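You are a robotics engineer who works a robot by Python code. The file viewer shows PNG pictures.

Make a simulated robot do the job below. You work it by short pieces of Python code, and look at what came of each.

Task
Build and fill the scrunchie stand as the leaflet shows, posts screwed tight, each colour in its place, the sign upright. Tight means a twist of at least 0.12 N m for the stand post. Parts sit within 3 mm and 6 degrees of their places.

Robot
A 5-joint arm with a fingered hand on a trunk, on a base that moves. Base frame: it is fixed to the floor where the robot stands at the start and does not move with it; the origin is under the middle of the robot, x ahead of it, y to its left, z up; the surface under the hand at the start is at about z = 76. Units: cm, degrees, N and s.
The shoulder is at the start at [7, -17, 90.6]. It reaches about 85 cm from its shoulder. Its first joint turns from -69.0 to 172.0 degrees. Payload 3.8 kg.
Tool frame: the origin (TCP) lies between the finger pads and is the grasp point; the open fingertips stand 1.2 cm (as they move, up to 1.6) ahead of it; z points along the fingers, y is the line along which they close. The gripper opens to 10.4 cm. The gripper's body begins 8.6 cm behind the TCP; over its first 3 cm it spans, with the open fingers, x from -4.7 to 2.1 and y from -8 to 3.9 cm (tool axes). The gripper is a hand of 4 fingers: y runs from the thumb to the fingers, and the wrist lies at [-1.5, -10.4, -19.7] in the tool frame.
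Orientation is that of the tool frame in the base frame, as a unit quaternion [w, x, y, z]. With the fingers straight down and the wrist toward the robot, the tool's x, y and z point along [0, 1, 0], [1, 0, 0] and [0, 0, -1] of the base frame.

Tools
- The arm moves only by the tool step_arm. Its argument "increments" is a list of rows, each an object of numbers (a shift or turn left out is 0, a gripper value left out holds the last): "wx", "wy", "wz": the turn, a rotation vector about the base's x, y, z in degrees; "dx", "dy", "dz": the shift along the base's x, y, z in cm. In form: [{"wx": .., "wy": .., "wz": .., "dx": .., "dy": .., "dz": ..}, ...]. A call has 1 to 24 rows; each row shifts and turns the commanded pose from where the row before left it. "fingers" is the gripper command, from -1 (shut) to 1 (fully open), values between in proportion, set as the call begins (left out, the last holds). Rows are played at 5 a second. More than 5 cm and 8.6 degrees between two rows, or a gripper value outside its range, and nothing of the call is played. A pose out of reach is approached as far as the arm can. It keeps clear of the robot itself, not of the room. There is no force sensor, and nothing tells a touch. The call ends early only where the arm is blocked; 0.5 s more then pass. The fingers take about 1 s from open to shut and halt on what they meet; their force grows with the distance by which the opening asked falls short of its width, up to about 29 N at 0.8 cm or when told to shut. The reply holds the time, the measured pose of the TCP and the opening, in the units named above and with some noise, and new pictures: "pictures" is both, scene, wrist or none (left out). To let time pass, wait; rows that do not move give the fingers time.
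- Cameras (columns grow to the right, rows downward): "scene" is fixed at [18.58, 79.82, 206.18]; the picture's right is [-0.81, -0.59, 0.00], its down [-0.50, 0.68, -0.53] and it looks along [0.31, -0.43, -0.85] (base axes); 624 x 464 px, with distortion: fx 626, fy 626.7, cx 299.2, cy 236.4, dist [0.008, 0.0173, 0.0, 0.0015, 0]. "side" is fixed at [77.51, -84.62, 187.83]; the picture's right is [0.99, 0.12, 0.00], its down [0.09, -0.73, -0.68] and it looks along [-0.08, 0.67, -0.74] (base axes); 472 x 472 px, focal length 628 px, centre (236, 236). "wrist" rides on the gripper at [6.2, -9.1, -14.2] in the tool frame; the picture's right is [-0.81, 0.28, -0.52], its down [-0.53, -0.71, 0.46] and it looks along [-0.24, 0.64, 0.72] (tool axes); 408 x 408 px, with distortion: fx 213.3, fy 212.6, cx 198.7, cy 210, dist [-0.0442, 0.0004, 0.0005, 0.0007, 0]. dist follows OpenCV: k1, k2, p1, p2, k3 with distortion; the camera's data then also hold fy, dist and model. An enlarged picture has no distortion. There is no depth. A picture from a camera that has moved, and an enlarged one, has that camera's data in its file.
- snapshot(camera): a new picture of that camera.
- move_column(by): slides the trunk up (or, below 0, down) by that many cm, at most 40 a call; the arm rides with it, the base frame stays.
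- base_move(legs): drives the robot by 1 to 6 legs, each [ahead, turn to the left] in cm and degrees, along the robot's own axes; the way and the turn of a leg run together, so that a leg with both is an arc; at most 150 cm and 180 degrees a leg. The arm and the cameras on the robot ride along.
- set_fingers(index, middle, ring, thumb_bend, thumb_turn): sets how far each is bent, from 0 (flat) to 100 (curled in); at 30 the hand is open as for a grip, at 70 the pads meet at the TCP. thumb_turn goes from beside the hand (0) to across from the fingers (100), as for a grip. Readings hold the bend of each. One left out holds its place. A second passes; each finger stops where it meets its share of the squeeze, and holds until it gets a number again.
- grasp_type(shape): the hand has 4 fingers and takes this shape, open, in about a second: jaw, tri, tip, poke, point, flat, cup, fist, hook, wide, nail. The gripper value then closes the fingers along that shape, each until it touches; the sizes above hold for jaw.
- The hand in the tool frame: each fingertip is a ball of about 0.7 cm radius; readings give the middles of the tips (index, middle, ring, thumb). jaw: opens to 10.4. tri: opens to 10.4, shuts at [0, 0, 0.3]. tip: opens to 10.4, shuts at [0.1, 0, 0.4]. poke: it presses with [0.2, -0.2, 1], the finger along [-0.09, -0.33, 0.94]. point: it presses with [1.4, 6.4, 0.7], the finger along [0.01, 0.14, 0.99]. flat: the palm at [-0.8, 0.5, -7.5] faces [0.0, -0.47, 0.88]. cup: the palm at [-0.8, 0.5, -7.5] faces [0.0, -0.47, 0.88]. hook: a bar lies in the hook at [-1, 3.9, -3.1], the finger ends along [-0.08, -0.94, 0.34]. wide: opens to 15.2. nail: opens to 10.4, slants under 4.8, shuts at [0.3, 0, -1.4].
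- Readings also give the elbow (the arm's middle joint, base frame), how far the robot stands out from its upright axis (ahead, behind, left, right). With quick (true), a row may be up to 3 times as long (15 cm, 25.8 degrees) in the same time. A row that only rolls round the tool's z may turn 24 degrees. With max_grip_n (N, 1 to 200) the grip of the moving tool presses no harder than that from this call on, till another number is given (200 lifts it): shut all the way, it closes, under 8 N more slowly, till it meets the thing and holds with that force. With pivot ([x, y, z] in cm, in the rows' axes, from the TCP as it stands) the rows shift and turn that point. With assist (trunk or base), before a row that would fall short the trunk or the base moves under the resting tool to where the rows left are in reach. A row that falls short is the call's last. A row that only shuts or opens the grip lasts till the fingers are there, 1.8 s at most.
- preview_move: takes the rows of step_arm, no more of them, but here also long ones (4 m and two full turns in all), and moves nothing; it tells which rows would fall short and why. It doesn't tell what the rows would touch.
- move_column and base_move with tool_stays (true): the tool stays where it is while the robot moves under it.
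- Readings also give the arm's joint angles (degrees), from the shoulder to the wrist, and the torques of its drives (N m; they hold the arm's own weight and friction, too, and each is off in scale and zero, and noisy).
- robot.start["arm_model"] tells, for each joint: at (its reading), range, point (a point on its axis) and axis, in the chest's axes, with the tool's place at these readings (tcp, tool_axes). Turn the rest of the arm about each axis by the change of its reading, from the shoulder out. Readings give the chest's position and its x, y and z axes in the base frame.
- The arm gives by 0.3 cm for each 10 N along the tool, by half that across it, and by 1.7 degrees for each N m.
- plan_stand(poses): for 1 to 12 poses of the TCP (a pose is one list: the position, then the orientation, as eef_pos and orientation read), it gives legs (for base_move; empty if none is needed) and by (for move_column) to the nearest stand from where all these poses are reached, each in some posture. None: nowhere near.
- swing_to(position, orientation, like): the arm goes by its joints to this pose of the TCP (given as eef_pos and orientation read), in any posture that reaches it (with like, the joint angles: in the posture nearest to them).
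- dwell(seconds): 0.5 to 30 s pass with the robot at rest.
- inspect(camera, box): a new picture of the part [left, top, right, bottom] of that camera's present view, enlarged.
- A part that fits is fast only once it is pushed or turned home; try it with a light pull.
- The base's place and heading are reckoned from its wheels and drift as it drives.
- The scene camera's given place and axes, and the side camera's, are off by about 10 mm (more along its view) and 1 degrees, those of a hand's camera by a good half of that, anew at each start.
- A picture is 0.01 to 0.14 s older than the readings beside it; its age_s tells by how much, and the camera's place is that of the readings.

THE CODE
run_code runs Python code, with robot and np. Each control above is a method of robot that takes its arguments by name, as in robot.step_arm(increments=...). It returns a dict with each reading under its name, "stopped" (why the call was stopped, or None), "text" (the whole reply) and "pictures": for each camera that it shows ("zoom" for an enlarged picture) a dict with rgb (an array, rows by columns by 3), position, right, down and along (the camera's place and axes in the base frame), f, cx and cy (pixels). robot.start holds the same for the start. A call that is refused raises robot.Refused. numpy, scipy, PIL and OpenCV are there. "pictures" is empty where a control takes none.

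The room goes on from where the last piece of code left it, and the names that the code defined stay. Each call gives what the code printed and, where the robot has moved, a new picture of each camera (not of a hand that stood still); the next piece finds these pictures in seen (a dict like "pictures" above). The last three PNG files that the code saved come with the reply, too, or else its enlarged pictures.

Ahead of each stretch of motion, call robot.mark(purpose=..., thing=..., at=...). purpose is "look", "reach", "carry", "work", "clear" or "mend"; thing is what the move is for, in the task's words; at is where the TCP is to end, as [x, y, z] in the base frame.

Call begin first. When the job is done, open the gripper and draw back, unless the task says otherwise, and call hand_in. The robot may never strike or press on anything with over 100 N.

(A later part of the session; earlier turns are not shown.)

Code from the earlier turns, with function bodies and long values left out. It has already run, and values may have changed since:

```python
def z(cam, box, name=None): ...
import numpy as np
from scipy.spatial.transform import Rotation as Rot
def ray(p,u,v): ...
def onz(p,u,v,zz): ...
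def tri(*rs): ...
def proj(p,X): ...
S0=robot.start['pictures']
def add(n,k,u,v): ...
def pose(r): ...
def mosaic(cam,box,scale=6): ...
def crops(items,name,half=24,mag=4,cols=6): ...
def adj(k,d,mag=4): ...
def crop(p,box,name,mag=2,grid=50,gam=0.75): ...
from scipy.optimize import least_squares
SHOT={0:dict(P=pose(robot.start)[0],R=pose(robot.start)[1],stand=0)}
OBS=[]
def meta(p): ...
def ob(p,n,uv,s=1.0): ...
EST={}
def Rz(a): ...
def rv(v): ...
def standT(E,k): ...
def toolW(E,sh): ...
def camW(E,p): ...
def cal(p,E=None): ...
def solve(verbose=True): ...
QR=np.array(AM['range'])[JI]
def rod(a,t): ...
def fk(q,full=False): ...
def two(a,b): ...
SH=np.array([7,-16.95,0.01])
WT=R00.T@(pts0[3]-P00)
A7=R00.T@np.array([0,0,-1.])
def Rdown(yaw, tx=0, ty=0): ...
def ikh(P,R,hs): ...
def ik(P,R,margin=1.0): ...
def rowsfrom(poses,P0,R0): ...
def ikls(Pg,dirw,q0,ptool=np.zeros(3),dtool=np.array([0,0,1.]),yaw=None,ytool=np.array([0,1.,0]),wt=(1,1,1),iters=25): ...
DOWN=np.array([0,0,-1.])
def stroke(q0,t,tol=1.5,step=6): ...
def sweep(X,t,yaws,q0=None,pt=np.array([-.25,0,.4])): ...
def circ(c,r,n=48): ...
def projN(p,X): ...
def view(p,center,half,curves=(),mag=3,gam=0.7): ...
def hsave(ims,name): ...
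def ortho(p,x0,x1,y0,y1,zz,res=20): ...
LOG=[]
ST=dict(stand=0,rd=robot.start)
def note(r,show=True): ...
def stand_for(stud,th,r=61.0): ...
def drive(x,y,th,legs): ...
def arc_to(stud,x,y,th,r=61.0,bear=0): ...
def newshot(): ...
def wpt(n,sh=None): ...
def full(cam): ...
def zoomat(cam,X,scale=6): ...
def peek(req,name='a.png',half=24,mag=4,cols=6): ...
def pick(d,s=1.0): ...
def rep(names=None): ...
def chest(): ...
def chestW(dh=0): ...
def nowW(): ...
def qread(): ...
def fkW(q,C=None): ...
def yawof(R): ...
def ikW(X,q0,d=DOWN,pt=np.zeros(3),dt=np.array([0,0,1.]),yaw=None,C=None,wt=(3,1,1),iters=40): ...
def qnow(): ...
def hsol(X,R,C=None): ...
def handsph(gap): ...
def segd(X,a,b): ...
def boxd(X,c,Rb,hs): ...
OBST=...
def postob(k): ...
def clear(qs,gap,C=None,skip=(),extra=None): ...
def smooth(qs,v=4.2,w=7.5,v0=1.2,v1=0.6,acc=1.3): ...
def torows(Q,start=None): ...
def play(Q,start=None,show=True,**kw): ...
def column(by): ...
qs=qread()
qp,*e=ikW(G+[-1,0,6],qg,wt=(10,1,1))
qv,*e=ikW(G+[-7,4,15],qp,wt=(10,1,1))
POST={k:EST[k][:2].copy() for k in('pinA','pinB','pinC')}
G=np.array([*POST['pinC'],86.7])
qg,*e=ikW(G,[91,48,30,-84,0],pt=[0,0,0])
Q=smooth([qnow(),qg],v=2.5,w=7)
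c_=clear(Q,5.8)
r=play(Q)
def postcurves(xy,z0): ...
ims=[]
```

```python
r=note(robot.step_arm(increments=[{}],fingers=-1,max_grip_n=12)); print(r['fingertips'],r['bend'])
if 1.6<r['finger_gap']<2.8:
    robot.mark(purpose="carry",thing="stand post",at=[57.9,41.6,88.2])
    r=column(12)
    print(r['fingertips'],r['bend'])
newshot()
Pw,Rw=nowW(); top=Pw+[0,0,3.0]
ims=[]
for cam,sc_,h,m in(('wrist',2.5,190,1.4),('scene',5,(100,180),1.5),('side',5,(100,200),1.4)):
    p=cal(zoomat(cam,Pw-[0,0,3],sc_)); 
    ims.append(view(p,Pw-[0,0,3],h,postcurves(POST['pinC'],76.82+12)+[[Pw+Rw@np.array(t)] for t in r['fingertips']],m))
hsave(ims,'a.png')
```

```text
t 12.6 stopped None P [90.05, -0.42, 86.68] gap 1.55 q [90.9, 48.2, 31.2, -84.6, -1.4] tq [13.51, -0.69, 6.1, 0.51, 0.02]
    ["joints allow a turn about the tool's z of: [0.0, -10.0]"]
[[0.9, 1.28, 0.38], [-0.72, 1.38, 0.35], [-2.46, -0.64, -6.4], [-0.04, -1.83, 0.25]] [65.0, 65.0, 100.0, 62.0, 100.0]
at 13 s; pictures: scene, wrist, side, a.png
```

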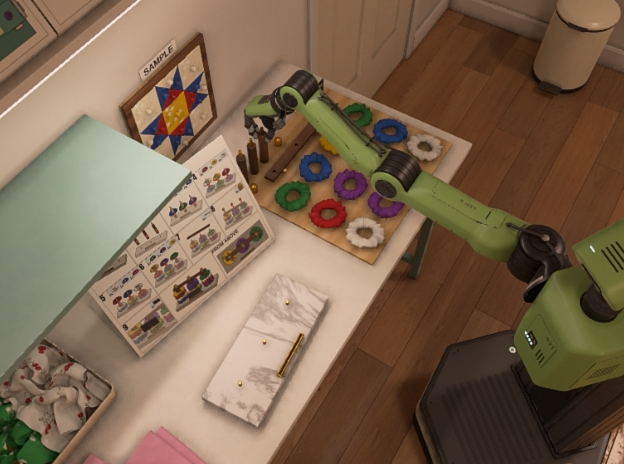

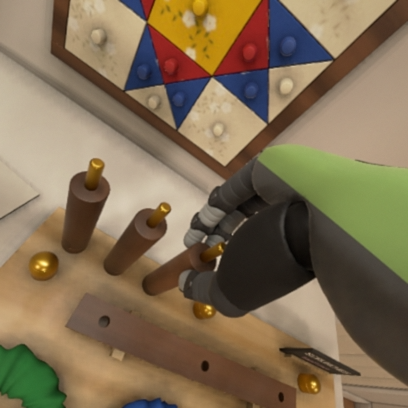

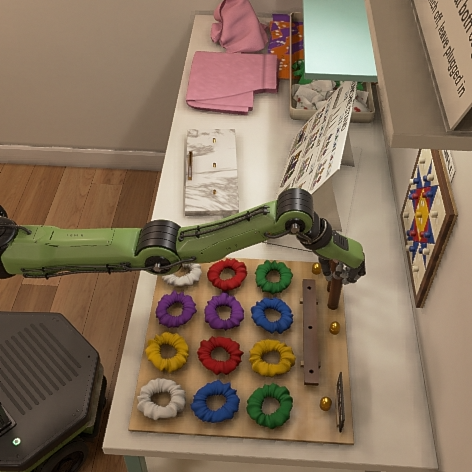

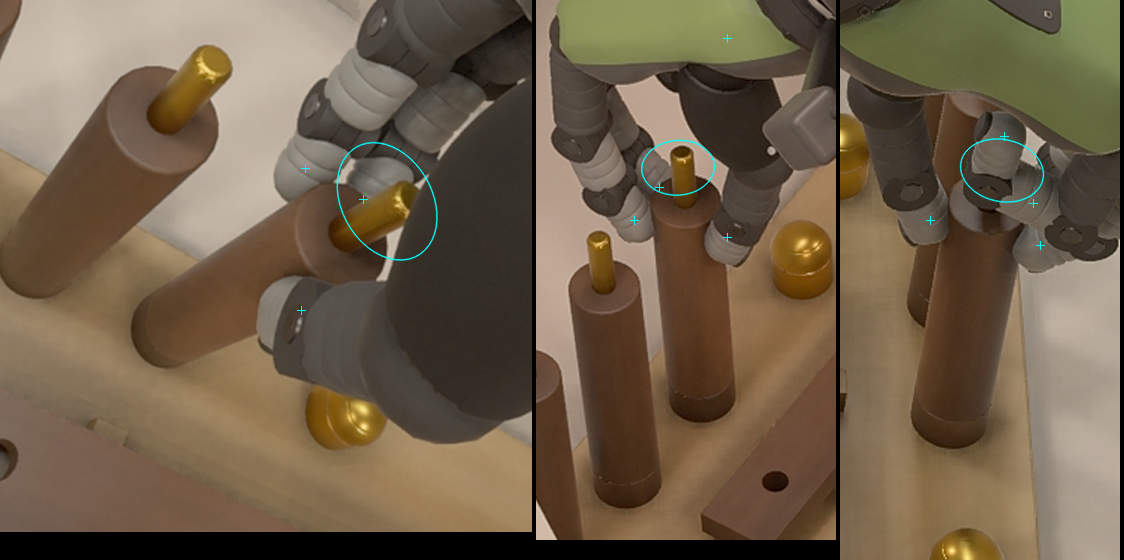

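```python
robot.mark(purpose="carry",thing="stand post",at=[57.9,41.6,88.2])
P1,R1=nowW()
r=column(12)
print(r['fingertips'],r['bend'],nowW()[0]-P1)
qc=qnow(); S_=np.array(EST['studM'])
T=np.array([S_[0],S_[1],S_[2]+9.86+1.5])
qt,*e=ikW(T,[60,0,70,-95,0]); print(qt,e,yawof(fkW(qt)[1]))
held=np.array([[0,0,zz,1.25] for zz in (2,4,6,8,8.8)])
qv,*e=ikW(T+[2,-4,4],qt); print(qv,e)
for wp in ([qc,qt],[qc,qv,qt]):
    Q=smooth(wp); print(len(Q),clear(Q,2,skip=['pinC'],extra=held)); print(np.array([np.r_[fkW(q)[0],np.degrees(np.arccos(-fkW(q)[1][2,2]))] for q in Q]).round(1)[::2].tolist())
```

```text
t 14.5 stopped None P [90.02, -0.39, 98.49] gap 1.54 q [90.8, 48.2, 31.0, -84.4, -1.4] tq [14.29, 0.33, 5.56, 0.5, 0.02]
   chest [2.56, 1.19, 102.78] expected 102.6 [-47.8, 46.2]
[[0.9, 1.28, 0.38], [-0.72, 1.38, 0.35], [-2.46, -0.39, -6.54], [0.05, -1.74, 0.32]] [65.0, 65.0, 100.0, 62.0, 100.0] [-0.03  0.03 11.81]
[  60.22     2.256   86.929 -110.193    1.87 ] [np.float64(1.507288760336424e-14), np.float64(0.0), 0] 47.60733876611267
[  63.2      6.699   89.439 -114.       4.412] [np.float64(0.8679159639130729), np.float64(1.9215827236353897), 0]
17 {'pinA': (-0.1, 2, 22), 'pinB': (-0.9, 1, 22), 'leaflet': (-1.5, 6, 20), 'leafsup': (-2.2, 7, 22), 'shelf': (3.1, 8, 13), 'table': (4.2, 16, 22), 'marble': (2.8, 16, 22)}
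code31:12: RuntimeWarning: invalid value encountered in arccos
  Q=smooth(wp); print(len(Q),clear(Q,2,skip=['pinC'],extra=held)); print(np.array([np.r_[fkW(q)[0],np.degrees(np.arccos(-fkW(q)[1][2,2]))] for q in Q]).round(1)[::2].tolist())
[[89.8, 2.5, 98.6, 1.0], [88.3, 9.0, 98.8, 3.4], [85.5, 16.4, 98.3, 5.2], [81.7, 23.2, 97.2, 6.1], [76.9, 29.3, 95.7, 6.0], [71.2, 34.5, 94.0, 5.0], [64.9, 38.5, 92.3, 3.1], [60.3, 40.8, 91.3, 1.1], [57.9, 41.6, 90.8, nan]]
17 {'pinB': (1.6, 1, 22), 'pinA': (3.9, 2, 22), 'leaflet': (1.1, 5, 22), 'leafsup': (4.9, 7, 22), 'shelf': (5.4, 8, 2), 'table': (4.2, 16, 22), 'marble': (2.8, 16, 22)}
[[89.6, 2.2, 99.5, 1.0], [87.0, 7.8, 102.8, 3.6], [82.7, 14.5, 104.9, 6.3], [77.7, 20.9, 105.0, 8.1], [72.5, 26.9, 103.3, 8.5], [67.2, 32.3, 100.2, 7.1], [62.1, 36.9, 96.0, 3.5], [59.0, 40.0, 92.6, 0.7], [57.9, 41.6, 90.8, nan]]
at 15 s; pictures: scene, wrist, side
```

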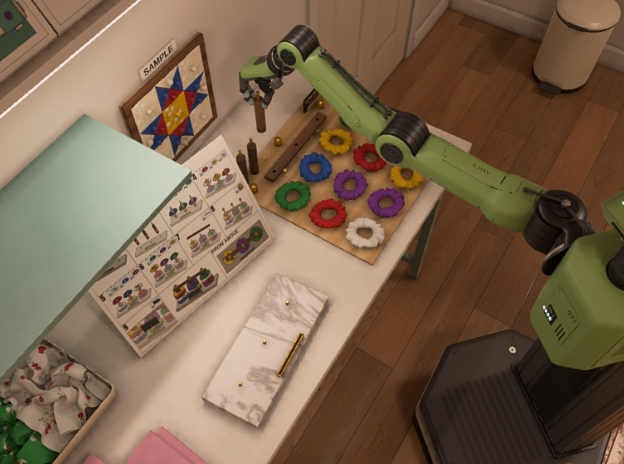

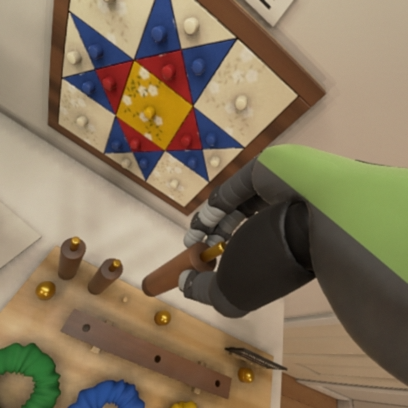

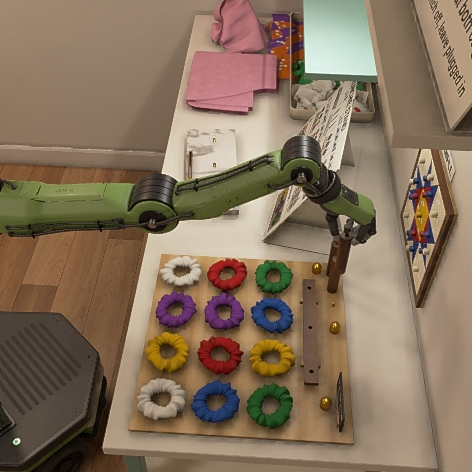

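```python
def tilt(R): return np.degrees(np.arccos(np.clip(-R[2,2],-1,1)))
def show(Q,step=2): print(len(Q),np.array([np.r_[fkW(q)[0],tilt(fkW(q)[1])] for q in Q]).round(1)[::-1][::step][::-1].tolist())
del OBST['pinC']
q1_,*e=ikW([81,5,100.5],qc,wt=(3,1,1)); print(q1_,e)
q2_,*e=ikW([68,24,97],(qc+qt)/2,wt=(3,1,1)); print(q2_,e)
Q=smooth([qc,q1_,q2_,qt]); c_=clear(Q,2,extra=held); print(c_); show(Q)
print(robot.preview_move(increments=torows(Q))['text'])
```

```text
[  71.91    46.152   71.395 -113.688   21.842] [np.float64(1.2332783825230158e-09), np.float64(0.0), 0]
[  60.578   24.356   93.998 -114.      15.205] [np.float64(2.9238746848224566), np.float64(7.172442473406841), 0]
{'pinB': (2.8, 0, 22), 'leaflet': (1.9, 6, 22), 'leafsup': (3.4, 7, 22), 'rings': (4.2, 10, 'arm'), 'table': (4.2, 16, 22), 'marble': (2.8, 16, 22)}
17 [[89.1, 0.9, 99.1, 0.5], [83.7, 3.0, 100.4, 2.0], [79.4, 9.1, 100.3, 5.2], [75.9, 16.3, 98.7, 8.1], [71.9, 23.0, 96.8, 8.0], [67.6, 29.6, 95.0, 5.8], [63.0, 35.8, 93.4, 3.8], [59.6, 39.9, 91.8, 1.5], [57.9, 41.6, 90.8, 0.0]]
every row is in reach
fingertips at the last pose, as now bent (base frame): [[58.7, 42.4, 90.6], [60.0, 41.4, 90.6], [60.0, 38.9, 97.6], [57.2, 39.6, 90.7]]
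at 15 s; pictures: scene, wrist, side
```

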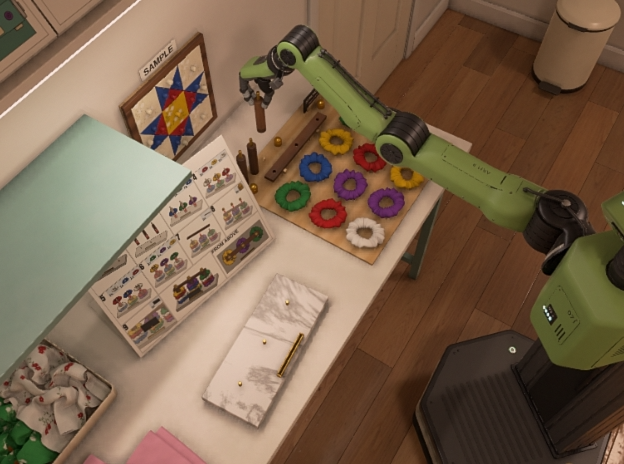

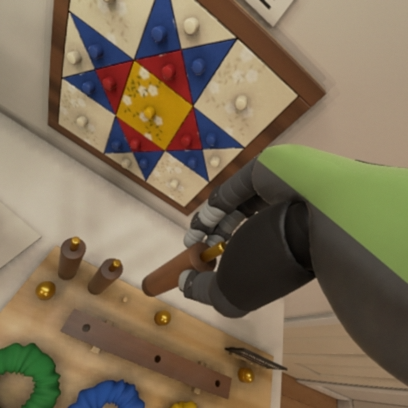

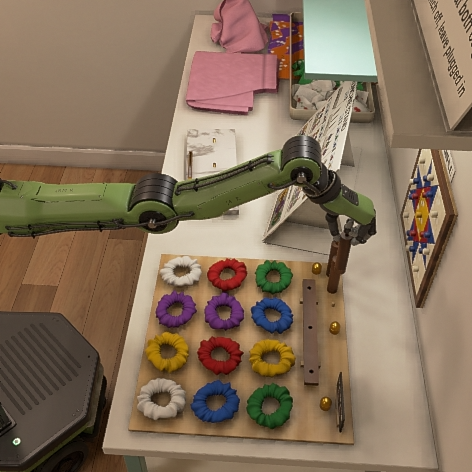

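```python
best=None
for w2 in ([68,24,101],[66,22,100],[66,22,94],[64,22,98],[66,26,103]):
    q2_,*e=ikW(w2,(qc+qt)/2,wt=(3,1,1)); Q=smooth([qc,q1_,q2_,qt]); c_=clear(Q,2,extra=held)
    sc_=min(c_.get(k,(6,))[0] for k in('leaflet','leafsup','rings','shelf')); print(w2,sc_,len(Q),round(max(tilt(fkW(q)[1]) for q in Q),1))
    if best is None or sc_>best[0]+.3: best=(sc_,Q)
assert best[0]>2.8
r=play(best[1]); print(r['fingertips'])
newshot()
print(peek(dict(wrist=['studL','studM','studR','bNL','bFL','bFR','bNR'],scene=['Hs1','Hs2','Hs3','Hs4']),half=32,mag=3,cols=6))
```

```text
[68, 24, 101] 3.0 17 9.0
[66, 22, 100] 2.7 17 13.9
[66, 22, 94] 0.3 17 12.2
[64, 22, 98] 1.1 17 16.4
[66, 26, 103] 3.1 18 9.9
t 18.8 stopped None P [58.57, 40.78, 91.11] gap 1.37 q [60.6, 2.3, 86.6, -110.2, 1.8] tq [17.81, -0.65, 3.88, 0.7, 0.13]
    ["joints allow a turn about the tool's z of: [0.0, 0.0]"]
   err [ 0.03 -0.14  0.28] [ 0.15  0.06 -0.07] world [57.98 41.5  91.11] yaw 47.5
[[0.9, 1.28, 0.38], [-0.88, 1.38, 0.36], [-2.46, -0.39, -6.54], [0.05, -1.74, 0.32]]
['wr:studL', 'wr:studM', 'wr:studR', 'wr:bNL', 'wr:bFL', 'wr:bFR', 'sc:Hs1', 'sc:Hs2', 'sc:Hs3', 'sc:Hs4']
at 19 s; pictures: scene, wrist, side, a.png
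```

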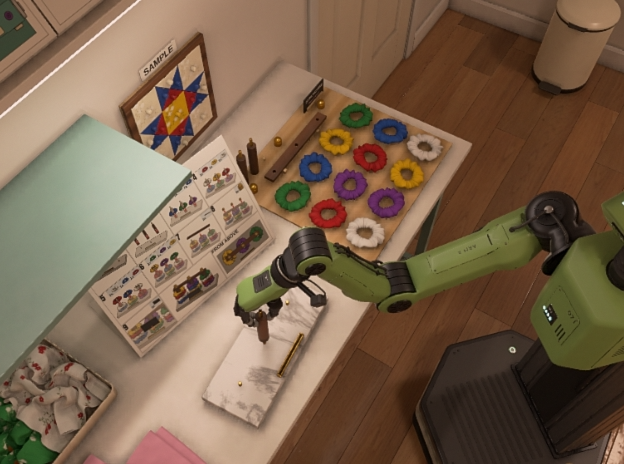

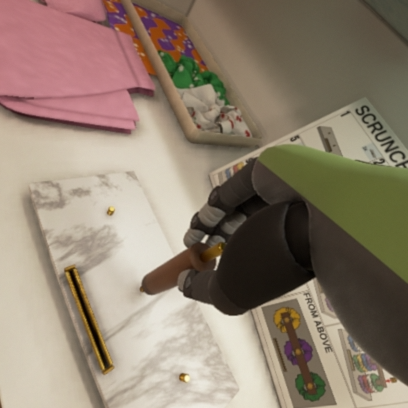

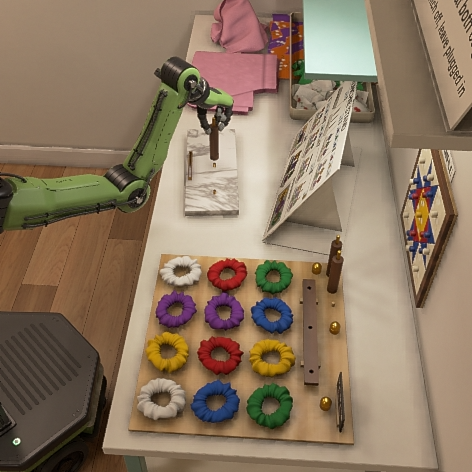

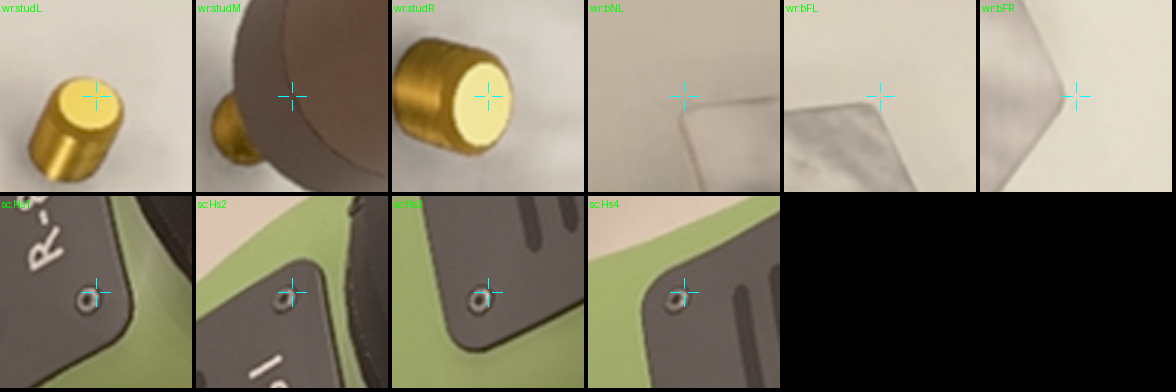

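```python
pick({'wr:studL':(-7,7),'wr:studR':(-6,9),'wr:bNL':(-5,11,1.5),'wr:bFL':(-3,6,1.5),'wr:bFR':(-9,2,1.5),'sc:Hs1':(-9,8),'sc:Hs2':(-9,8),'sc:Hs3':(-9,9),'sc:Hs4':(-8,8)},0.8)
OBS[:]=[o for o in OBS if not(o[1]=='Hthb' and o[0]['cam']=='wrist')]
SD=solve(); rep(['pinA','pinB','studL','studM','studR','brdNL','bFR'])
from scipy.ndimage import map_coordinates, gaussian_filter
def cylpts(o,B,ax,r,s0,s1,n=14,arc=True):
    """silhouette sample points of a cylinder (bottom centre B, axis ax) seen from o, with outward normals"""
    v=o-B; v-=ax*(v@ax); d=np.linalg.norm(v); v/=d; t=np.cross(ax,v); a=np.arccos(r/d); P=[];N=[]
    for sg in(1,-1):
        nn=v*np.cos(a)+sg*t*np.sin(a)
        for s in np.linspace(s0,s1,n): P.append(B+ax*s+r*nn);N.append(nn)
    if arc:
        for b in np.linspace(-.8*a,.8*a,n):
            nn=v*np.cos(b)+t*np.sin(b); P.append(B+r*nn); tg=np.cross(ax,nn); w=np.cross(tg,B+r*nn-o); w/=np.linalg.norm(w); N.append(w if w@ax<0 else -w)
    return np.array(P),np.array(N)
def edgefit(pics,model,x0,prior,rng=(12,6,3,3),sign=1,thr=2.0):
    x=np.array(x0,float); G=[gaussian_filter(p['rgb'].astype(float),(.8,.8,0)) for p in pics]
    for R_ in rng:
        tg=[]
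        for p,g in zip(pics,G):
            P,N=model(x,p); uv=projN(p,P); nn=projN(p,P+.01*N)-uv; nn/=np.linalg.norm(nn,axis=1)[:,None]
            s=np.arange(-R_,R_+.01,.25); xy=uv[:,None]+s[None,:,None]*nn[:,None]
            I=np.stack([map_coordinates(g[...,c],[xy[...,1],xy[...,0]],order=1,mode='nearest') for c in range(3)],-1)
            D=np.gradient(I,axis=1)*4; D=np.linalg.norm(D,axis=2)/1.73 if sign==0 else sign*D.mean(2)
            j=(D*np.exp(-.5*(s/R_)**2)[None]).argmax(1); m=D[np.arange(len(j)),j]; h,w=g.shape[:2]
            ok=(m>thr)&(j>0)&(j<len(s)-1)&(uv[:,0]>3)&(uv[:,0]<w-3)&(uv[:,1]>3)&(uv[:,1]<h-3)
            tg.append((uv+s[j][:,None]*nn,nn,ok))
        def f(x): return np.concatenate([(((projN(p,model(x,p)[0])-t)*nn).sum(1))[ok]/(1.0 if p['cam']!='wrist' else 2.0) for p,(t,nn,ok) in zip(pics,tg)]+[(x-x0)/prior])
        sol=least_squares(f,x,loss='cauchy',f_scale=1.0); x=sol.x
    return x,np.median(np.abs(sol.fun)).round(2),[int(t[2].sum()) for t in tg]
def axof(x): a=np.array([x[3],x[4],1.]); return a/np.linalg.norm(a)
def fitpost(B0,cams=('scene','side','wrist'),s1=7.5,name='a.png',ax0=(0,0),rng=(12,6,3,3)):
    pics=[cal(zoomat(c,np.array(B0)+[0,0,4.],6 if c!='wrist' else 4)) for c in cams]
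    model=lambda x,p:cylpts(p['position'],x[:3],axof(x),x[5],.3,s1)
    x,e,n=edgefit(pics,model,np.r_[B0,ax0,1.18],np.array([1,1,1,.1,.1,.02]),rng)
    ims=[view(p,x[:3]+[0,0,3.5],(70,120) if p['cam']!='wrist' else (140,140),[[q] for q in model(x,p)[0][::2]],2 if p['cam']!='wrist' else 1.7) for p in pics]
    if name: hsave(ims,name)
    print('post bottom',x[:3].round(3),'lean deg',np.degrees(x[3:5]).round(2),'r',x[5].round(3),e,n); return x
Pw,Rw=nowW()
xp=fitpost(Pw+Rw@[0,-.1,9.86]); print('vs stud',xp[:3]-EST['studM'],'in tool',Rw.T@(xp[:3]-Pw),Rw.T@axof(xp))
xp2=fitpost(xp[:3],cams=('scene','side'),name=None);print('vs stud',xp2[:3]-EST['studM'])
```

```text
cost 24.6 n 400 153
('cam', 'scene') [ 0.081 -0.398  1.25   0.35  -0.603  0.405] [0.222 0.159 0.167]
('cam', 'side') [ 0.413  0.511  1.085  0.815  0.565 -0.303] [0.204 0.144 0.153]
('cam', 'wrist') [ 0.012 -0.074  1.682  0.097  0.182 -0.108] [0.078 0.071 0.089]
bFR [66.143 26.328 78.273] [0.142 0.11  0.106]
brdNL [49.875 10.688 76.888] [0.12  0.11  0.115]
pinA [89.368  9.686 89.684] [0.119 0.117 0.088]
pinB [89.654  5.215 89.688] [0.115 0.115 0.088]
studL [56.208 51.936 79.485] [0.175 0.117 0.103]
studM [57.812 41.571 79.49 ] [0.158 0.11  0.102]
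studR [59.416 31.232 79.492] [0.141 0.103 0.099]
('stand', 1) [-0.331  0.78 ] 0.86 [0.099 0.08  0.002]
('shot', 5) [ 0.009  0.037  0.007 -0.046 -0.035 -0.015]
post bottom [57.825 41.592 81.425] lean deg [ 0.12 -0.83] r 1.187 0.12 [38, 42, 39]
vs stud [0.013 0.021 1.935] in tool [ 0.089 -0.04   9.685] [-0.009 -0.008 -1.   ]
post bottom [57.82  41.6   81.421] lean deg [ 0.19 -1.  ] r 1.183 0.05 [40, 42]
vs stud [0.009 0.029 1.931]
at 19 s; pictures: a.png
```

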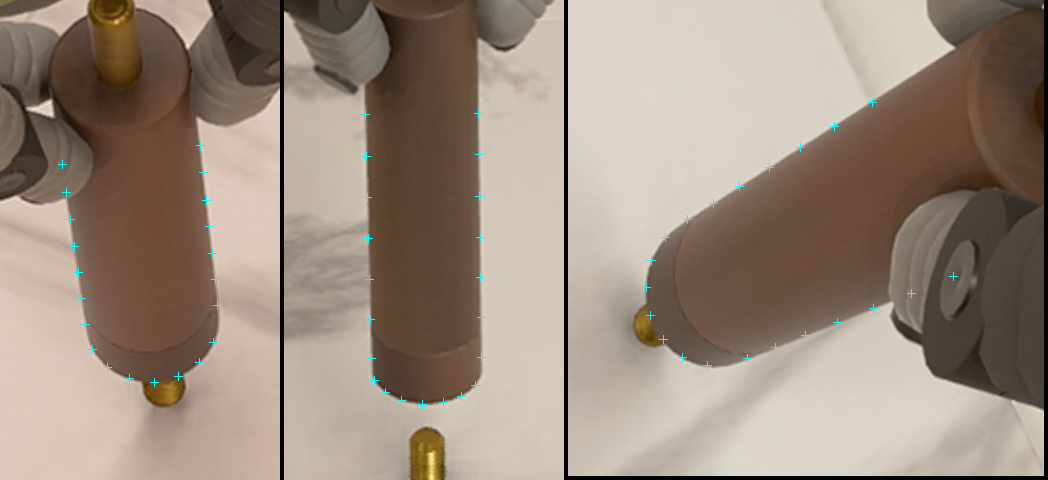

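```python
def heldfrom(x):
    Pw,Rw=nowW(); return Rw.T@(x[:3]-Pw),-(Rw.T@axof(x))
def line(pt,dt,goal,n=4,d=DOWN,q0=None,yaw=None,wt=(5,1,1),**kw):
    q=qnow() if q0 is None else q0; P,R=fkW(q); X0=P+R@pt; d0=R@dt; qs=[q]
    for s in np.linspace(0,1,n+1)[1:]:
        dd=d0+(d-d0)*min(1,s*1.5); q,ep,et,ey=ikW(X0+(np.array(goal)-X0)*s,q,dd/np.linalg.norm(dd),pt,dt,yaw=None if yaw is None else yaw,wt=wt); qs.append(q)
    if ep>.05 or et>.3: print('   line residual',round(ep,2),round(et,2))
    return smooth(qs,**kw)
def where(pt): Pw,Rw=nowW(); return Pw+Rw@pt
pt,dt=heldfrom(xp); S_=EST['studM'].copy()
Q=line(pt,dt,S_+[0,0,.35],v=.6,v0=.5,v1=.3); r=play(Q); print(where(pt)-S_)
if np.linalg.norm((where(pt)-S_)[:2])<.09:
    Q=line(pt,dt,S_+[0,0,-.55],v=.25,v0=.25,v1=.2); r=play(Q); print(where(pt)-S_)
newshot(); xq=fitpost(where(pt)); print(xq[:3]-S_, heldfrom(xq),pt,dt)
```

```text
t 19.7 stopped None P [58.59, 40.96, 89.4] gap 1.38 q [58.8, 2.2, 86.4, -108.9, 1.1] tq [18.07, 0.24, 4.2, 0.64, 0.05]
    ["joints allow a turn about the tool's z of: [0.0, 0.0]"]
   err [ 0.05  0.06 -0.12] [-0.1   0.24  0.13] world [57.95 41.72 89.4 ] yaw 48.4
[0.012 0.041 0.226]
t 20.9 stopped None P [58.44, 40.91, 88.68] gap 1.38 q [57.3, 2.2, 87.6, -108.1, 1.1] tq [17.58, 0.32, 3.89, 0.66, 0.07]
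    ["joints allow a turn about the tool's z of: [0.0, 0.0]"]
   err [-0.1   0.01  0.06] [ 0.2  -0.25  0.16] world [57.8  41.66 88.68] yaw 48.4
[-0.056  0.041 -0.496]
post bottom [57.8   41.552 78.99 ] lean deg [-0.21 -0.48] r 1.19 0.19 [41, 42, 10]
[-0.012 -0.019 -0.501] (array([ 0.016, -0.056,  9.691]), array([0.012, 0.011, 1.   ])) [ 0.089 -0.04   9.685] [0.009 0.008 1.   ]
at 21 s; pictures: scene, wrist, side, a.png
```

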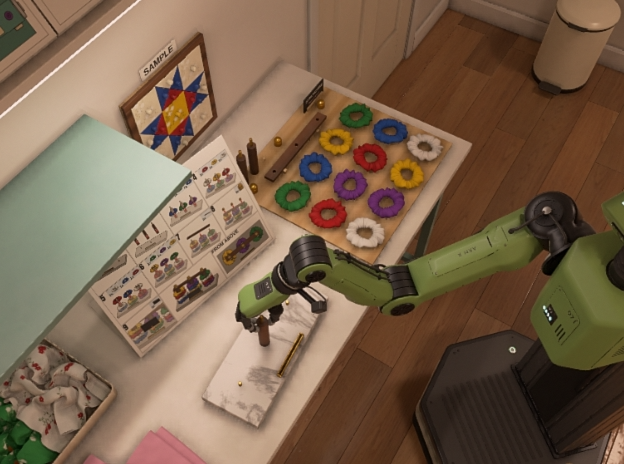

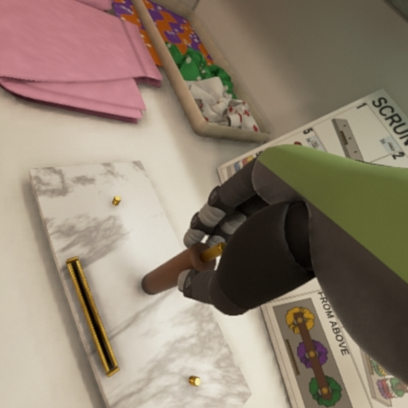

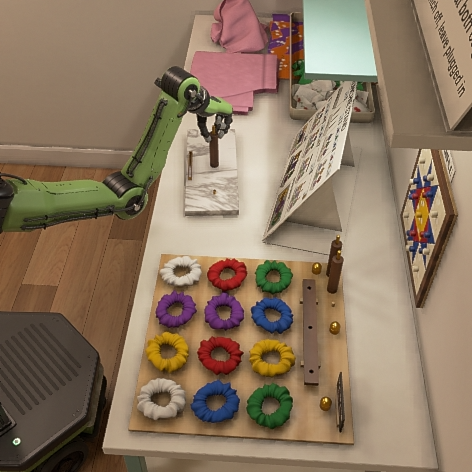

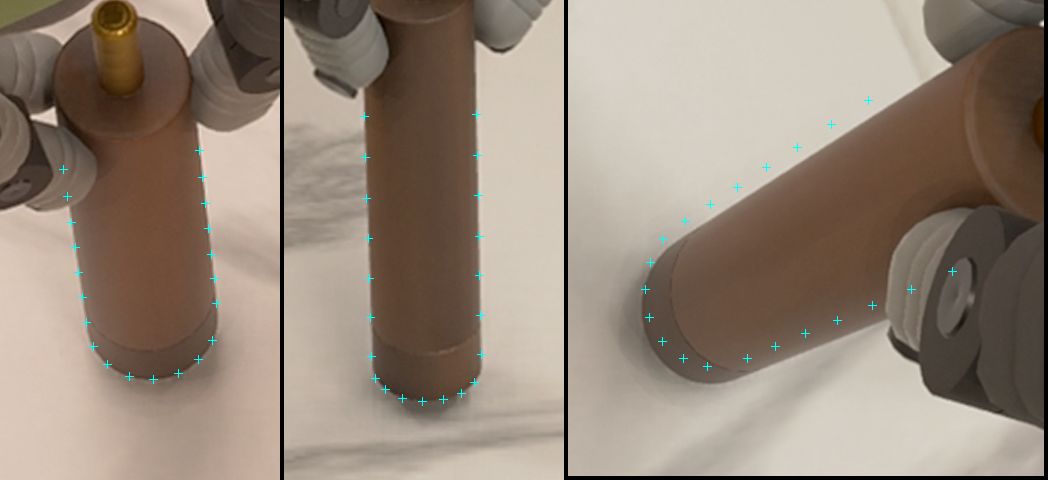

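```python
P,R=pose(ST['rd'])
for p in (ST['wr'],seen['wrist'],zoomat('wrist',where(pt),4)):
    A=np.array([p['right'],p['down'],p['along']]).T
    print(R.T@(p['position']-P),np.degrees(Rot.from_matrix((R.T@A)@ST['Acam'].T).as_rotvec()),p['f'],p['cx'],p['cy'])
print(SHOT[0]['R'].T@(S0['wrist']['position']-SHOT[0]['P']))
for o in OBS:
    if o[0]['cam']=='wrist' and o[1] in('studL','pinA'):
        p=o[0]; s=SHOT[p['shot']]; print(p['shot'],s['R'].T@(p['position']-s['P']))
print(ST['rd']['orientation'])
```

```text
[  6.088  -9.175 -14.205] [-0.152  0.079 -0.005] 213.3 198.7 210.0
[  6.088  -9.175 -14.205] [-0.152  0.079 -0.005] 213.3 198.7 210.0
[  6.088  -9.175 -14.205] [-0.152  0.079 -0.005] 826.1 389.6 -78.0
[  6.253  -9.081 -14.33 ]
0 [  6.253  -9.081 -14.33 ]
1 [  6.246  -8.999 -14.289]
1 [  6.246  -8.999 -14.289]
2 [  6.299  -8.899 -14.368]
5 [  6.291  -8.879 -14.221]
[0.004, 0.362, 0.932, -0.003]
at 21 s; pictures: 182_zoom.png
```

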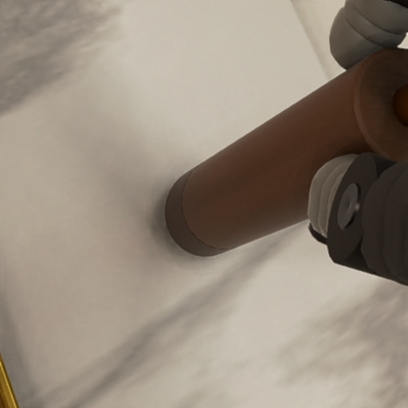

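```python
for k,s in SHOT.items():
    for l in [robot.start]+LOG:
        if 'eef_pos' in l and np.allclose(l['eef_pos'],s['P']): s['R']=pose(l)[1]
U,_,Vt=np.linalg.svd(ST['Acam']); ACAM=U@Vt; CCAM=np.array([6.25,-9.05,-14.28])
def camW(E,p):
    d=E.get(('cam',p['cam']),np.zeros(6))
    if p['cam']=='wrist':
        Pw,Rw=toolW(E,p['shot']); A=Rw@ACAM; o=Pw+Rw@CCAM
    else:
        A=np.array([p['right'],p['down'],p['along']],float).T; U,_,Vt=np.linalg.svd(A); A=U@Vt; o=np.array(p['position'],float)
    return o+A@d[:3],A@rv(d[3:])
def newshot():
    k=max(SHOT)+1; P,R=pose(ST['rd']); SHOT[k]=dict(P=P,R=R,stand=ST['stand']); ST['shot']=k
    ST['wr']=dict(meta(S0['wrist']),cam='wrist',shot=k); return k
SD=solve(); rep(['pinA','pinB','studL','studM','studR','brdNL','bFR'])
xq=fitpost(where(pt),name=None); print(xq[:3]-EST['studM'], heldfrom(xq))
pt,dt=heldfrom(xq); S_=EST['studM'].copy(); ZB=np.mean([EST[k][2] for k in('bFR','bNR','bNL','bFL')]); print('base top',ZB)
Q=line(pt,dt,[S_[0],S_[1],ZB+.12],v=.2,v0=.2,v1=.15); r=play(Q); print(where(pt)-[S_[0],S_[1],ZB],r['fingertips'])
newshot(); xq=fitpost(where(pt)); print(xq[:3]-[S_[0],S_[1],ZB], heldfrom(xq),pt,dt)
```

```text
cost 22.2 n 400 153
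  resid wrist 0 bar3N [0.9 2.6]
('cam', 'scene') [ 0.363 -0.289  1.317  0.383 -0.68   0.287] [0.221 0.157 0.166]
('cam', 'side') [ 0.564  0.528  1.096  0.819  0.471 -0.41 ] [0.203 0.143 0.153]
('cam', 'wrist') [ 0.1   -0.186  1.801  0.09   0.06  -0.258] [0.078 0.07  0.088]
bFR [66.021 26.291 78.289] [0.141 0.109 0.106]
brdNL [49.807 10.624 76.895] [0.119 0.109 0.115]
pinA [89.293  9.707 89.676] [0.119 0.116 0.087]
pinB [89.588  5.243 89.683] [0.115 0.114 0.087]
studL [56.035 51.874 79.5  ] [0.174 0.116 0.103]
studM [57.66  41.517 79.502] [0.157 0.109 0.101]
studR [59.291 31.181 79.505] [0.14  0.102 0.099]
('stand', 1) [-0.432  0.784] 1.02 [0.098 0.08  0.002]
post bottom [57.637 41.517 78.992] lean deg [-0.35 -0.14] r 1.189 0.26 [39, 42, 40]
[-0.022  0.    -0.51 ] (array([-0.003, -0.084,  9.688]), array([0.007, 0.009, 1.   ]))
base top 78.2994951486871
t 21.7 stopped None P [58.54, 40.94, 88.5] gap 1.46 q [57.3, 2.2, 87.0, -107.7, 1.2] tq [13.66, 0.22, 2.49, 0.12, -0.07]
    ["joints allow a turn about the tool's z of: [0.0, 0.0]"]
   err [0.02 0.01 0.39] [ 0.07 -0.21  0.21] world [57.74 41.69 88.5 ] yaw 48.5
[0.052 0.021 0.513] [[0.9, 1.28, 0.38], [-0.88, 1.38, 0.36], [-2.46, -0.39, -6.54], [0.06, -1.66, 0.31]]
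post bottom [57.648 41.541 78.893] lean deg [ 0.11 -0.14] r 1.187 0.13 [40, 42, 40]
[-0.012  0.024  0.594] (array([ 0.047, -0.124,  9.607]), array([0.012, 0.006, 1.   ])) [-0.003 -0.084  9.688] [0.007 0.009 1.   ]
at 22 s; pictures: scene, wrist, side, a.png
```

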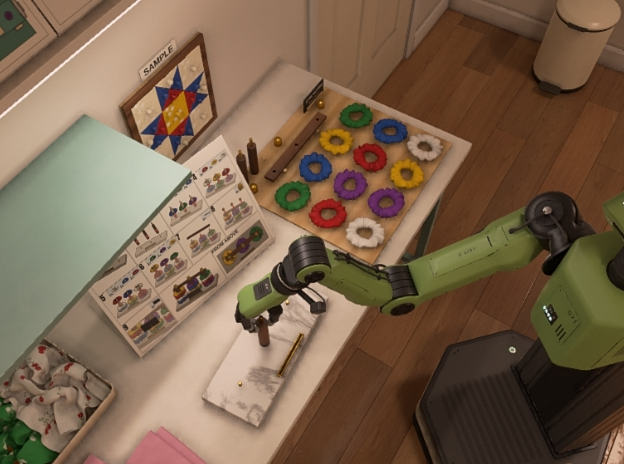

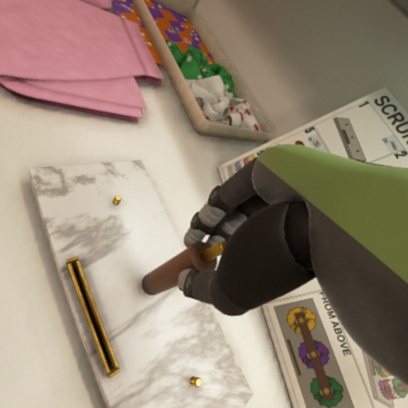

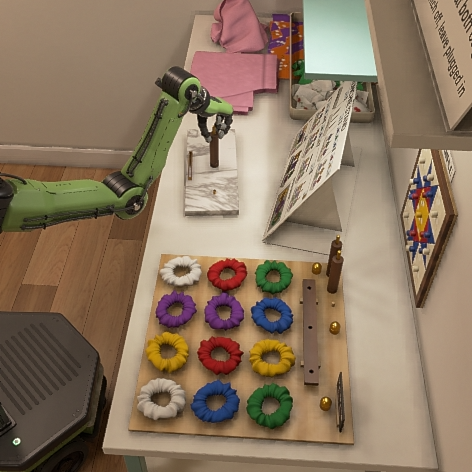

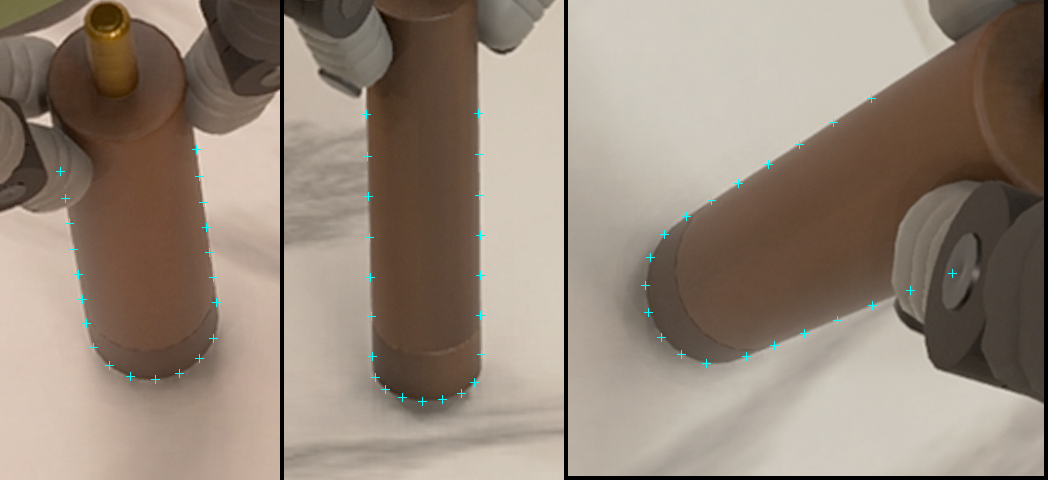

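```python
WV=A7/np.linalg.norm(A7); VV=np.array([0,WV[2],-WV[1]]); A0=np.array([WT[0],WT[1],WT[2]]); A0=A0-WV*(A0@WV)
def vw(t): t=np.array(t,float)-A0; return np.array([t[0],t@VV,t@WV]).round(2)
def axpt(xo,v): return A0+np.array([xo,0,0])+v*VV
print(A0,[vw(t) for t in r['fingertips']])
def screwpath(X,ptool,q7s,C=None,dz=0.0,q0=None,dtool=None):
    """joint values for given roll angles, the tool point on the post's axis, roll axis as upright as it can be"""
    c,Rc=C or chestW(); out=[];err=[]; q=np.array([70,0,40,-110.]) if q0 is None else np.array(q0[:4]); dtool=WV if dtool is None else dtool
    for i,q7 in enumerate(q7s):
        Xg=Rc.T@(np.array(X)-c+[0,0,dz*i/max(1,len(q7s)-1)])
        def f(v):
            P,R=fk(np.r_[v,q7]); return np.r_[(P+R@ptool-Xg)*30,(R@dtool)[:2]*57.3]
        s=least_squares(f,np.clip(q,QR[:4,0]+1.6,QR[:4,1]-1.6),bounds=(QR[:4,0]+1.5,QR[:4,1]-1.5)); q=s.x; out.append(np.r_[q,q7]); err.append((np.linalg.norm(s.fun[:3])/30,np.linalg.norm(s.fun[3:])))
    return np.array(out),np.array(err)
X=np.array([S_[0],S_[1],88.2]); c,Rc=chestW(); print(Rc.T@(X-c)-SH)
q7s=np.arange(-165,166,30)
for v0 in (0,-1):
  for dh in (0,5,10,14,18,22):
    Q,E=screwpath(X,axpt(1.5,v0),q7s,chestW(dh)); print(v0,dh,E[:,0].max().round(2),E[:,1].round(1),Q[:,0].min().round(),Q[:,0].max().round(),Q[:,3].min().round())
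```

```text
[-1.504  2.815 -2.12 ] [array([ 2.4 , -2.73,  1.07]), array([ 0.62, -2.64,  1.12]), array([-0.96,  0.1 , -5.46]), array([ 1.56, -5.04, -0.75])]
[ 59.149  -0.688 -14.41 ]
0 0 0.03 [ 6.3  4.1  2.6  2.6  4.1  6.3  8.6 10.4 11.  11.  10.   8.4] 85.0 95.0 -113.0
0 5 0.04 [ 5.9  2.9  0.7  0.8  2.9  6.   8.9 11.  12.2 12.1 11.   8.9] 76.0 85.0 -113.0
0 10 0.05 [ 0.3  0.1  0.1  0.3  0.6  0.8  5.5  9.  10.6 10.6  9.   5.5] 67.0 75.0 -113.0
0 14 0.05 [0.3 0.1 0.1 0.4 0.6 0.8 0.9 0.8 1.7 1.6 0.2 0.3] 57.0 67.0 -113.0
0 18 0.0 [0.3 0.1 0.1 0.4 0.7 0.9 0.9 0.8 0.5 0.1 0.2 0.3] 56.0 66.0 -108.0
0 22 0.0 [0.3 0.1 0.1 0.4 0.6 0.9 0.9 0.8 0.5 0.1 0.2 0.3] 54.0 67.0 -102.0
-1 0 0.03 [ 9.2  6.5  3.6  1.6  1.4  3.   5.8  8.6 10.4 11.6 11.8 10.8] 84.0 95.0 -113.0
-1 5 0.04 [ 9.5  6.1  2.2  0.   0.2  1.4  5.2  8.8 11.4 12.9 13.  11.9] 75.0 85.0 -113.0
-1 10 0.05 [ 6.6  0.4  0.2  0.   0.3  0.6  0.8  5.4  9.6 11.6 11.8 10.2] 66.0 76.0 -113.0
-1 14 0.05 [0.4 0.4 0.2 0.1 0.3 0.7 0.9 1.  0.9 4.7 5.1 0.2] 54.0 68.0 -113.0
-1 18 0.0 [0.4 0.4 0.2 0.1 0.4 0.7 1.  1.1 0.9 0.6 0.2 0.2] 55.0 67.0 -109.0
-1 22 0.02 [0.4 0.4 0.2 0.  0.3 0.8 2.8 5.1 7.2 8.5 8.7 7.6] 57.0 75.0 -99.0
at 22 s; pictures: none, as the robot has not moved
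```

```python
robot.mark(purpose="reach",thing="stand post",at=[55.5,39.0,88.2])
r=note(robot.set_fingers(index=12,middle=12,ring=12,thumb_bend=48)); print(r['fingertips'],r['bend'],[vw(t) for t in r['fingertips']])
P1=nowW()[0]
r=robot.move_column(by=16,tool_stays=True); note(r); print(r['text']); print(nowW()[0]-P1)
ST['col']=round(58.2-r['trunk travel left (down, up)'][1],1); print(ST['col'])
newshot(); xq=fitpost([S_[0],S_[1],ZB+.6],cams=('scene','side')); print(xq[:3]-[S_[0],S_[1],ZB])
```

```text
t 22.9 stopped None P [58.49, 40.95, 88.2] gap 5.95 q [56.9, 2.2, 87.2, -107.7, 1.2] tq [16.88, -0.09, 3.82, 0.56, 0.06]
[[0.67, 3.77, 0.6], [-0.93, 3.75, 0.92], [-2.78, -0.57, -5.34], [-0.28, -3.64, 0.29]] [45.0, 45.0, 94.0, 48.0, 100.0] [array([ 2.17, -0.87,  2.75]), array([ 0.57, -1.08,  2.99]), array([-1.28, -0.77, -4.61]), array([ 1.22, -6.61, -1.96])]
t 26.1 stopped None P [58.43, 40.9, 88.08] gap 9.81 q [39.8, 2.1, 84.5, -87.8, 2.3] tq [16.56, 0.19, 5.49, 0.53, 0.05]
t: 26.1
eef_pos: [58.43, 40.9, 88.08]
orientation: [-0.001, 0.367, 0.93, -0.004]
finger_gap: 9.81
shape: fingers
bend: [19.0, 12.0, 63.0, 54.0, 100.0]
fingertips: [[0.94, 7.29, -0.37], [-1.15, 8.91, -0.59], [-2.69, 2.7, -1.65], [-0.37, -3.84, 0.33]]
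joint angles: [39.8, 2.1, 0.0, 84.5, 0.0, -87.8, 2.3]
joint torques: [16.56, 0.19, 0.48, 5.49, -0.06, 0.53, 0.05]
elbow: [36.26, 13.46, 94.15]
trunk travel left (down, up): [-63.8, 30.2]
robot x, y, heading: [2.45, 1.47, 50.1]
stands out: [76.1, 27.2, 30.9, 30.9]
chest position: [2.5, 1.12, 118.53]
chest axes: [[0.6401, 0.7683, -0.0002], [-0.7683, 0.6401, 0.0002], [0.0002, 0.0, 1.0]]
[-0.059 -0.051 -0.12 ]
28.0
post bottom [57.643 41.543 78.892] lean deg [ 0.22 -0.18] r 1.187 0.02 [42, 42]
[-0.016  0.026  0.592]
at 26 s; pictures: scene, wrist, side, a.png
```

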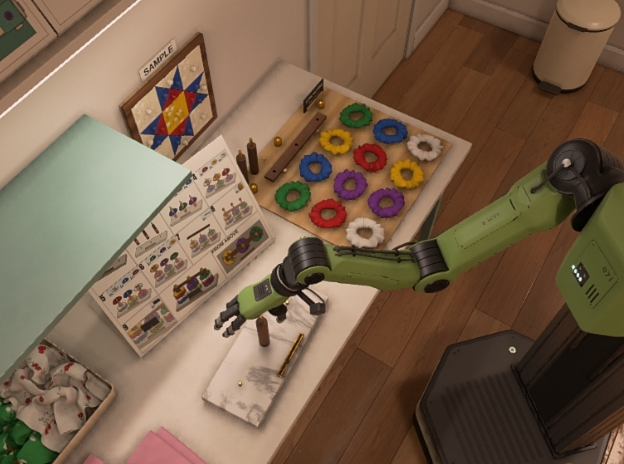

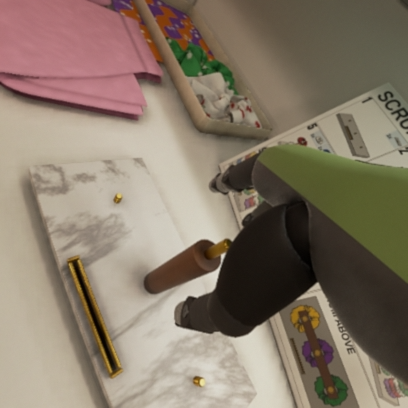

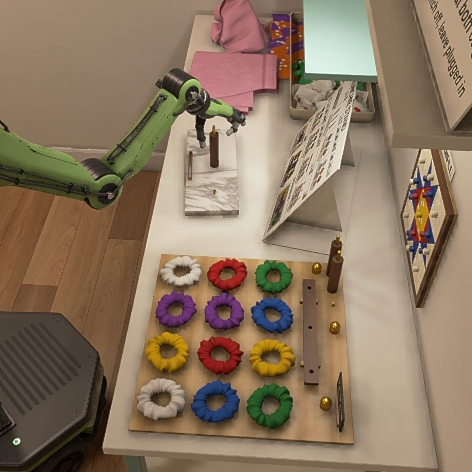

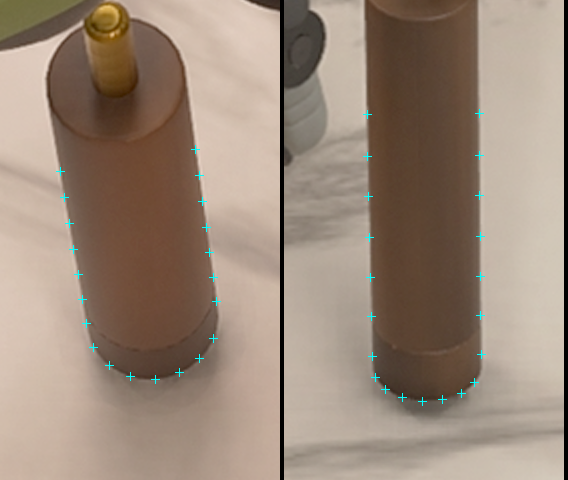

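```python
r=note(robot.dwell(seconds=0.5)); print(r['fingertips'],r['bend'],[vw(t) for t in r['fingertips']])
newshot(); Pw,Rw=nowW()
hsave([view(cal(zoomat(c,Pw+[0,0,3],5)),Pw+[0,0,3],(230,180),[[Pw+Rw@np.array(t)] for t in r['fingertips']],1.3) for c in('scene','side')],'a.png')
```

```text
t 26.6 stopped None P [58.43, 40.9, 88.13] gap 9.72 q [39.8, 2.1, 84.5, -87.9, 2.3] tq [16.17, 0.52, 5.34, 0.53, 0.09]
[[0.88, 7.43, -0.43], [-1.15, 8.91, -0.59], [-2.8, 3.7, -1.33], [-0.37, -3.84, 0.33]] [18.0, 12.0, 52.0, 52.0, 100.0] [array([2.38, 2.67, 4.13]), array([0.35, 3.95, 4.89]), array([-1.3 ,  0.23,  1.16]), array([ 1.13, -6.79, -2.05])]
at 27 s; pictures: scene, wrist, side, a.png
```

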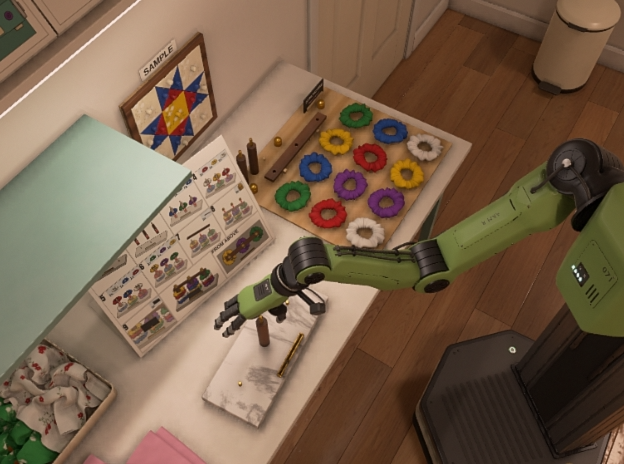

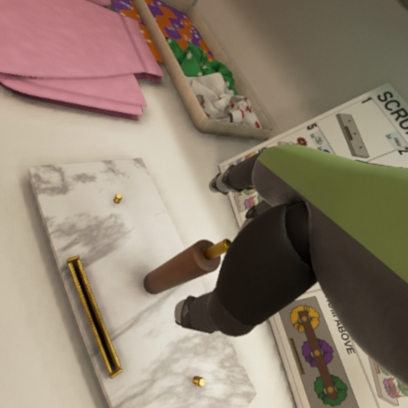

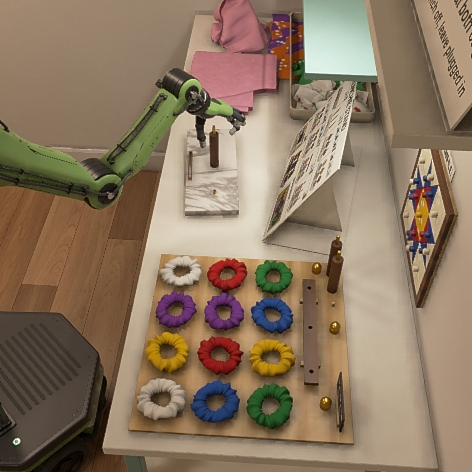

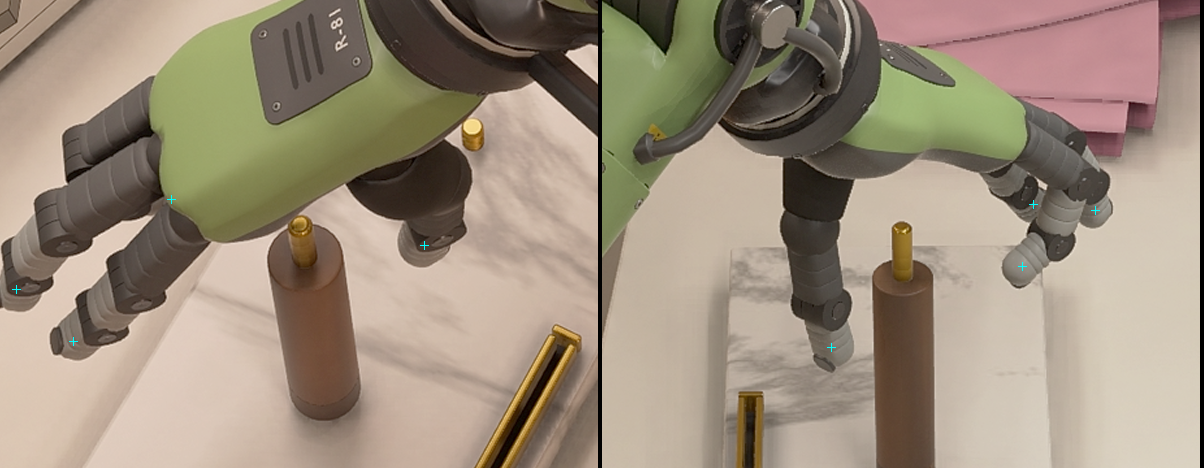

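```python
V0=-0.4; PTS_=axpt(1.4,V0); X=np.array([S_[0],S_[1],88.3])
def regrip_path(X,ptool,q7end):
    q=qnow(); P,R=fkW(q); p0=R.T@(X-P); qs=[q]
    for s in (.33,.66):
        a=np.radians(37*s); q=ikW(X,q,pt=p0+(ptool-p0)*s,dt=[0,np.sin(a),np.cos(a)],wt=(5,1,1))[0]; qs.append(q)
    qs[2][4]+=np.sign(q7end)*4
    Qw,E=screwpath(X,ptool,np.linspace(np.sign(q7end)*25,q7end,9),q0=q)
    return qs+list(Qw),E
qs,E=regrip_path(X,PTS_,-168); print(E.round(2).T)
Q=smooth(qs,v=4,w=8.2); print(len(Q))
tips=np.array(r['fingertips'])
def tipclear(Q,tips,xy):
    return np.array([[np.linalg.norm((fkW(q)[0]+fkW(q)[1]@t)[:2]-xy[:2])-1.9 for t in tips] for q in Q]).min(0).round(2)
print(tipclear(Q,tips,X),clear(Q,10))
Qs,E=screwpath(X,PTS_,np.linspace(-168,168,15),q0=qs[-1]); print(E.round(2).T)
Qp=list(smooth(qs,v=8,w=24))+list(Qs[1:]); print(len(Qp))
print(robot.preview_move(increments=torows(Qp[:24]))['text'])
Qp=list(qs[1:3])+list(screwpath(X,PTS_,np.linspace(0,168,12),q0=qs[3])[0]); print(robot.preview_move(increments=torows(Qp[:24]))['text'])
```

```text
[[0.   0.   0.   0.   0.   0.   0.   0.   0.  ]
 [0.67 0.53 0.37 0.21 0.06 0.07 0.19 0.27 0.3 ]]
27
[1.22 2.45 0.81 2.19] {'marble': (5.9, 26, 0)}
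[[0.   0.   0.   0.   0.   0.   0.   0.   0.   0.   0.   0.   0.   0.
  0.  ]
 [0.3  0.25 0.11 0.07 0.27 0.48 0.68 0.83 0.89 0.84 0.68 0.43 0.16 0.09
  0.25]]
35
every row is in reach
fingertips at the last pose, as now bent (base frame): [[55.4, 41.7, 84.0], [55.5, 44.1, 83.3], [59.5, 43.4, 87.0], [63.9, 37.6, 90.3]]
every row is in reach
fingertips at the last pose, as now bent (base frame): [[58.0, 37.7, 84.1], [55.6, 37.4, 83.3], [55.8, 41.5, 87.0], [61.2, 46.6, 90.3]]
at 27 s; pictures: scene, wrist, side
```

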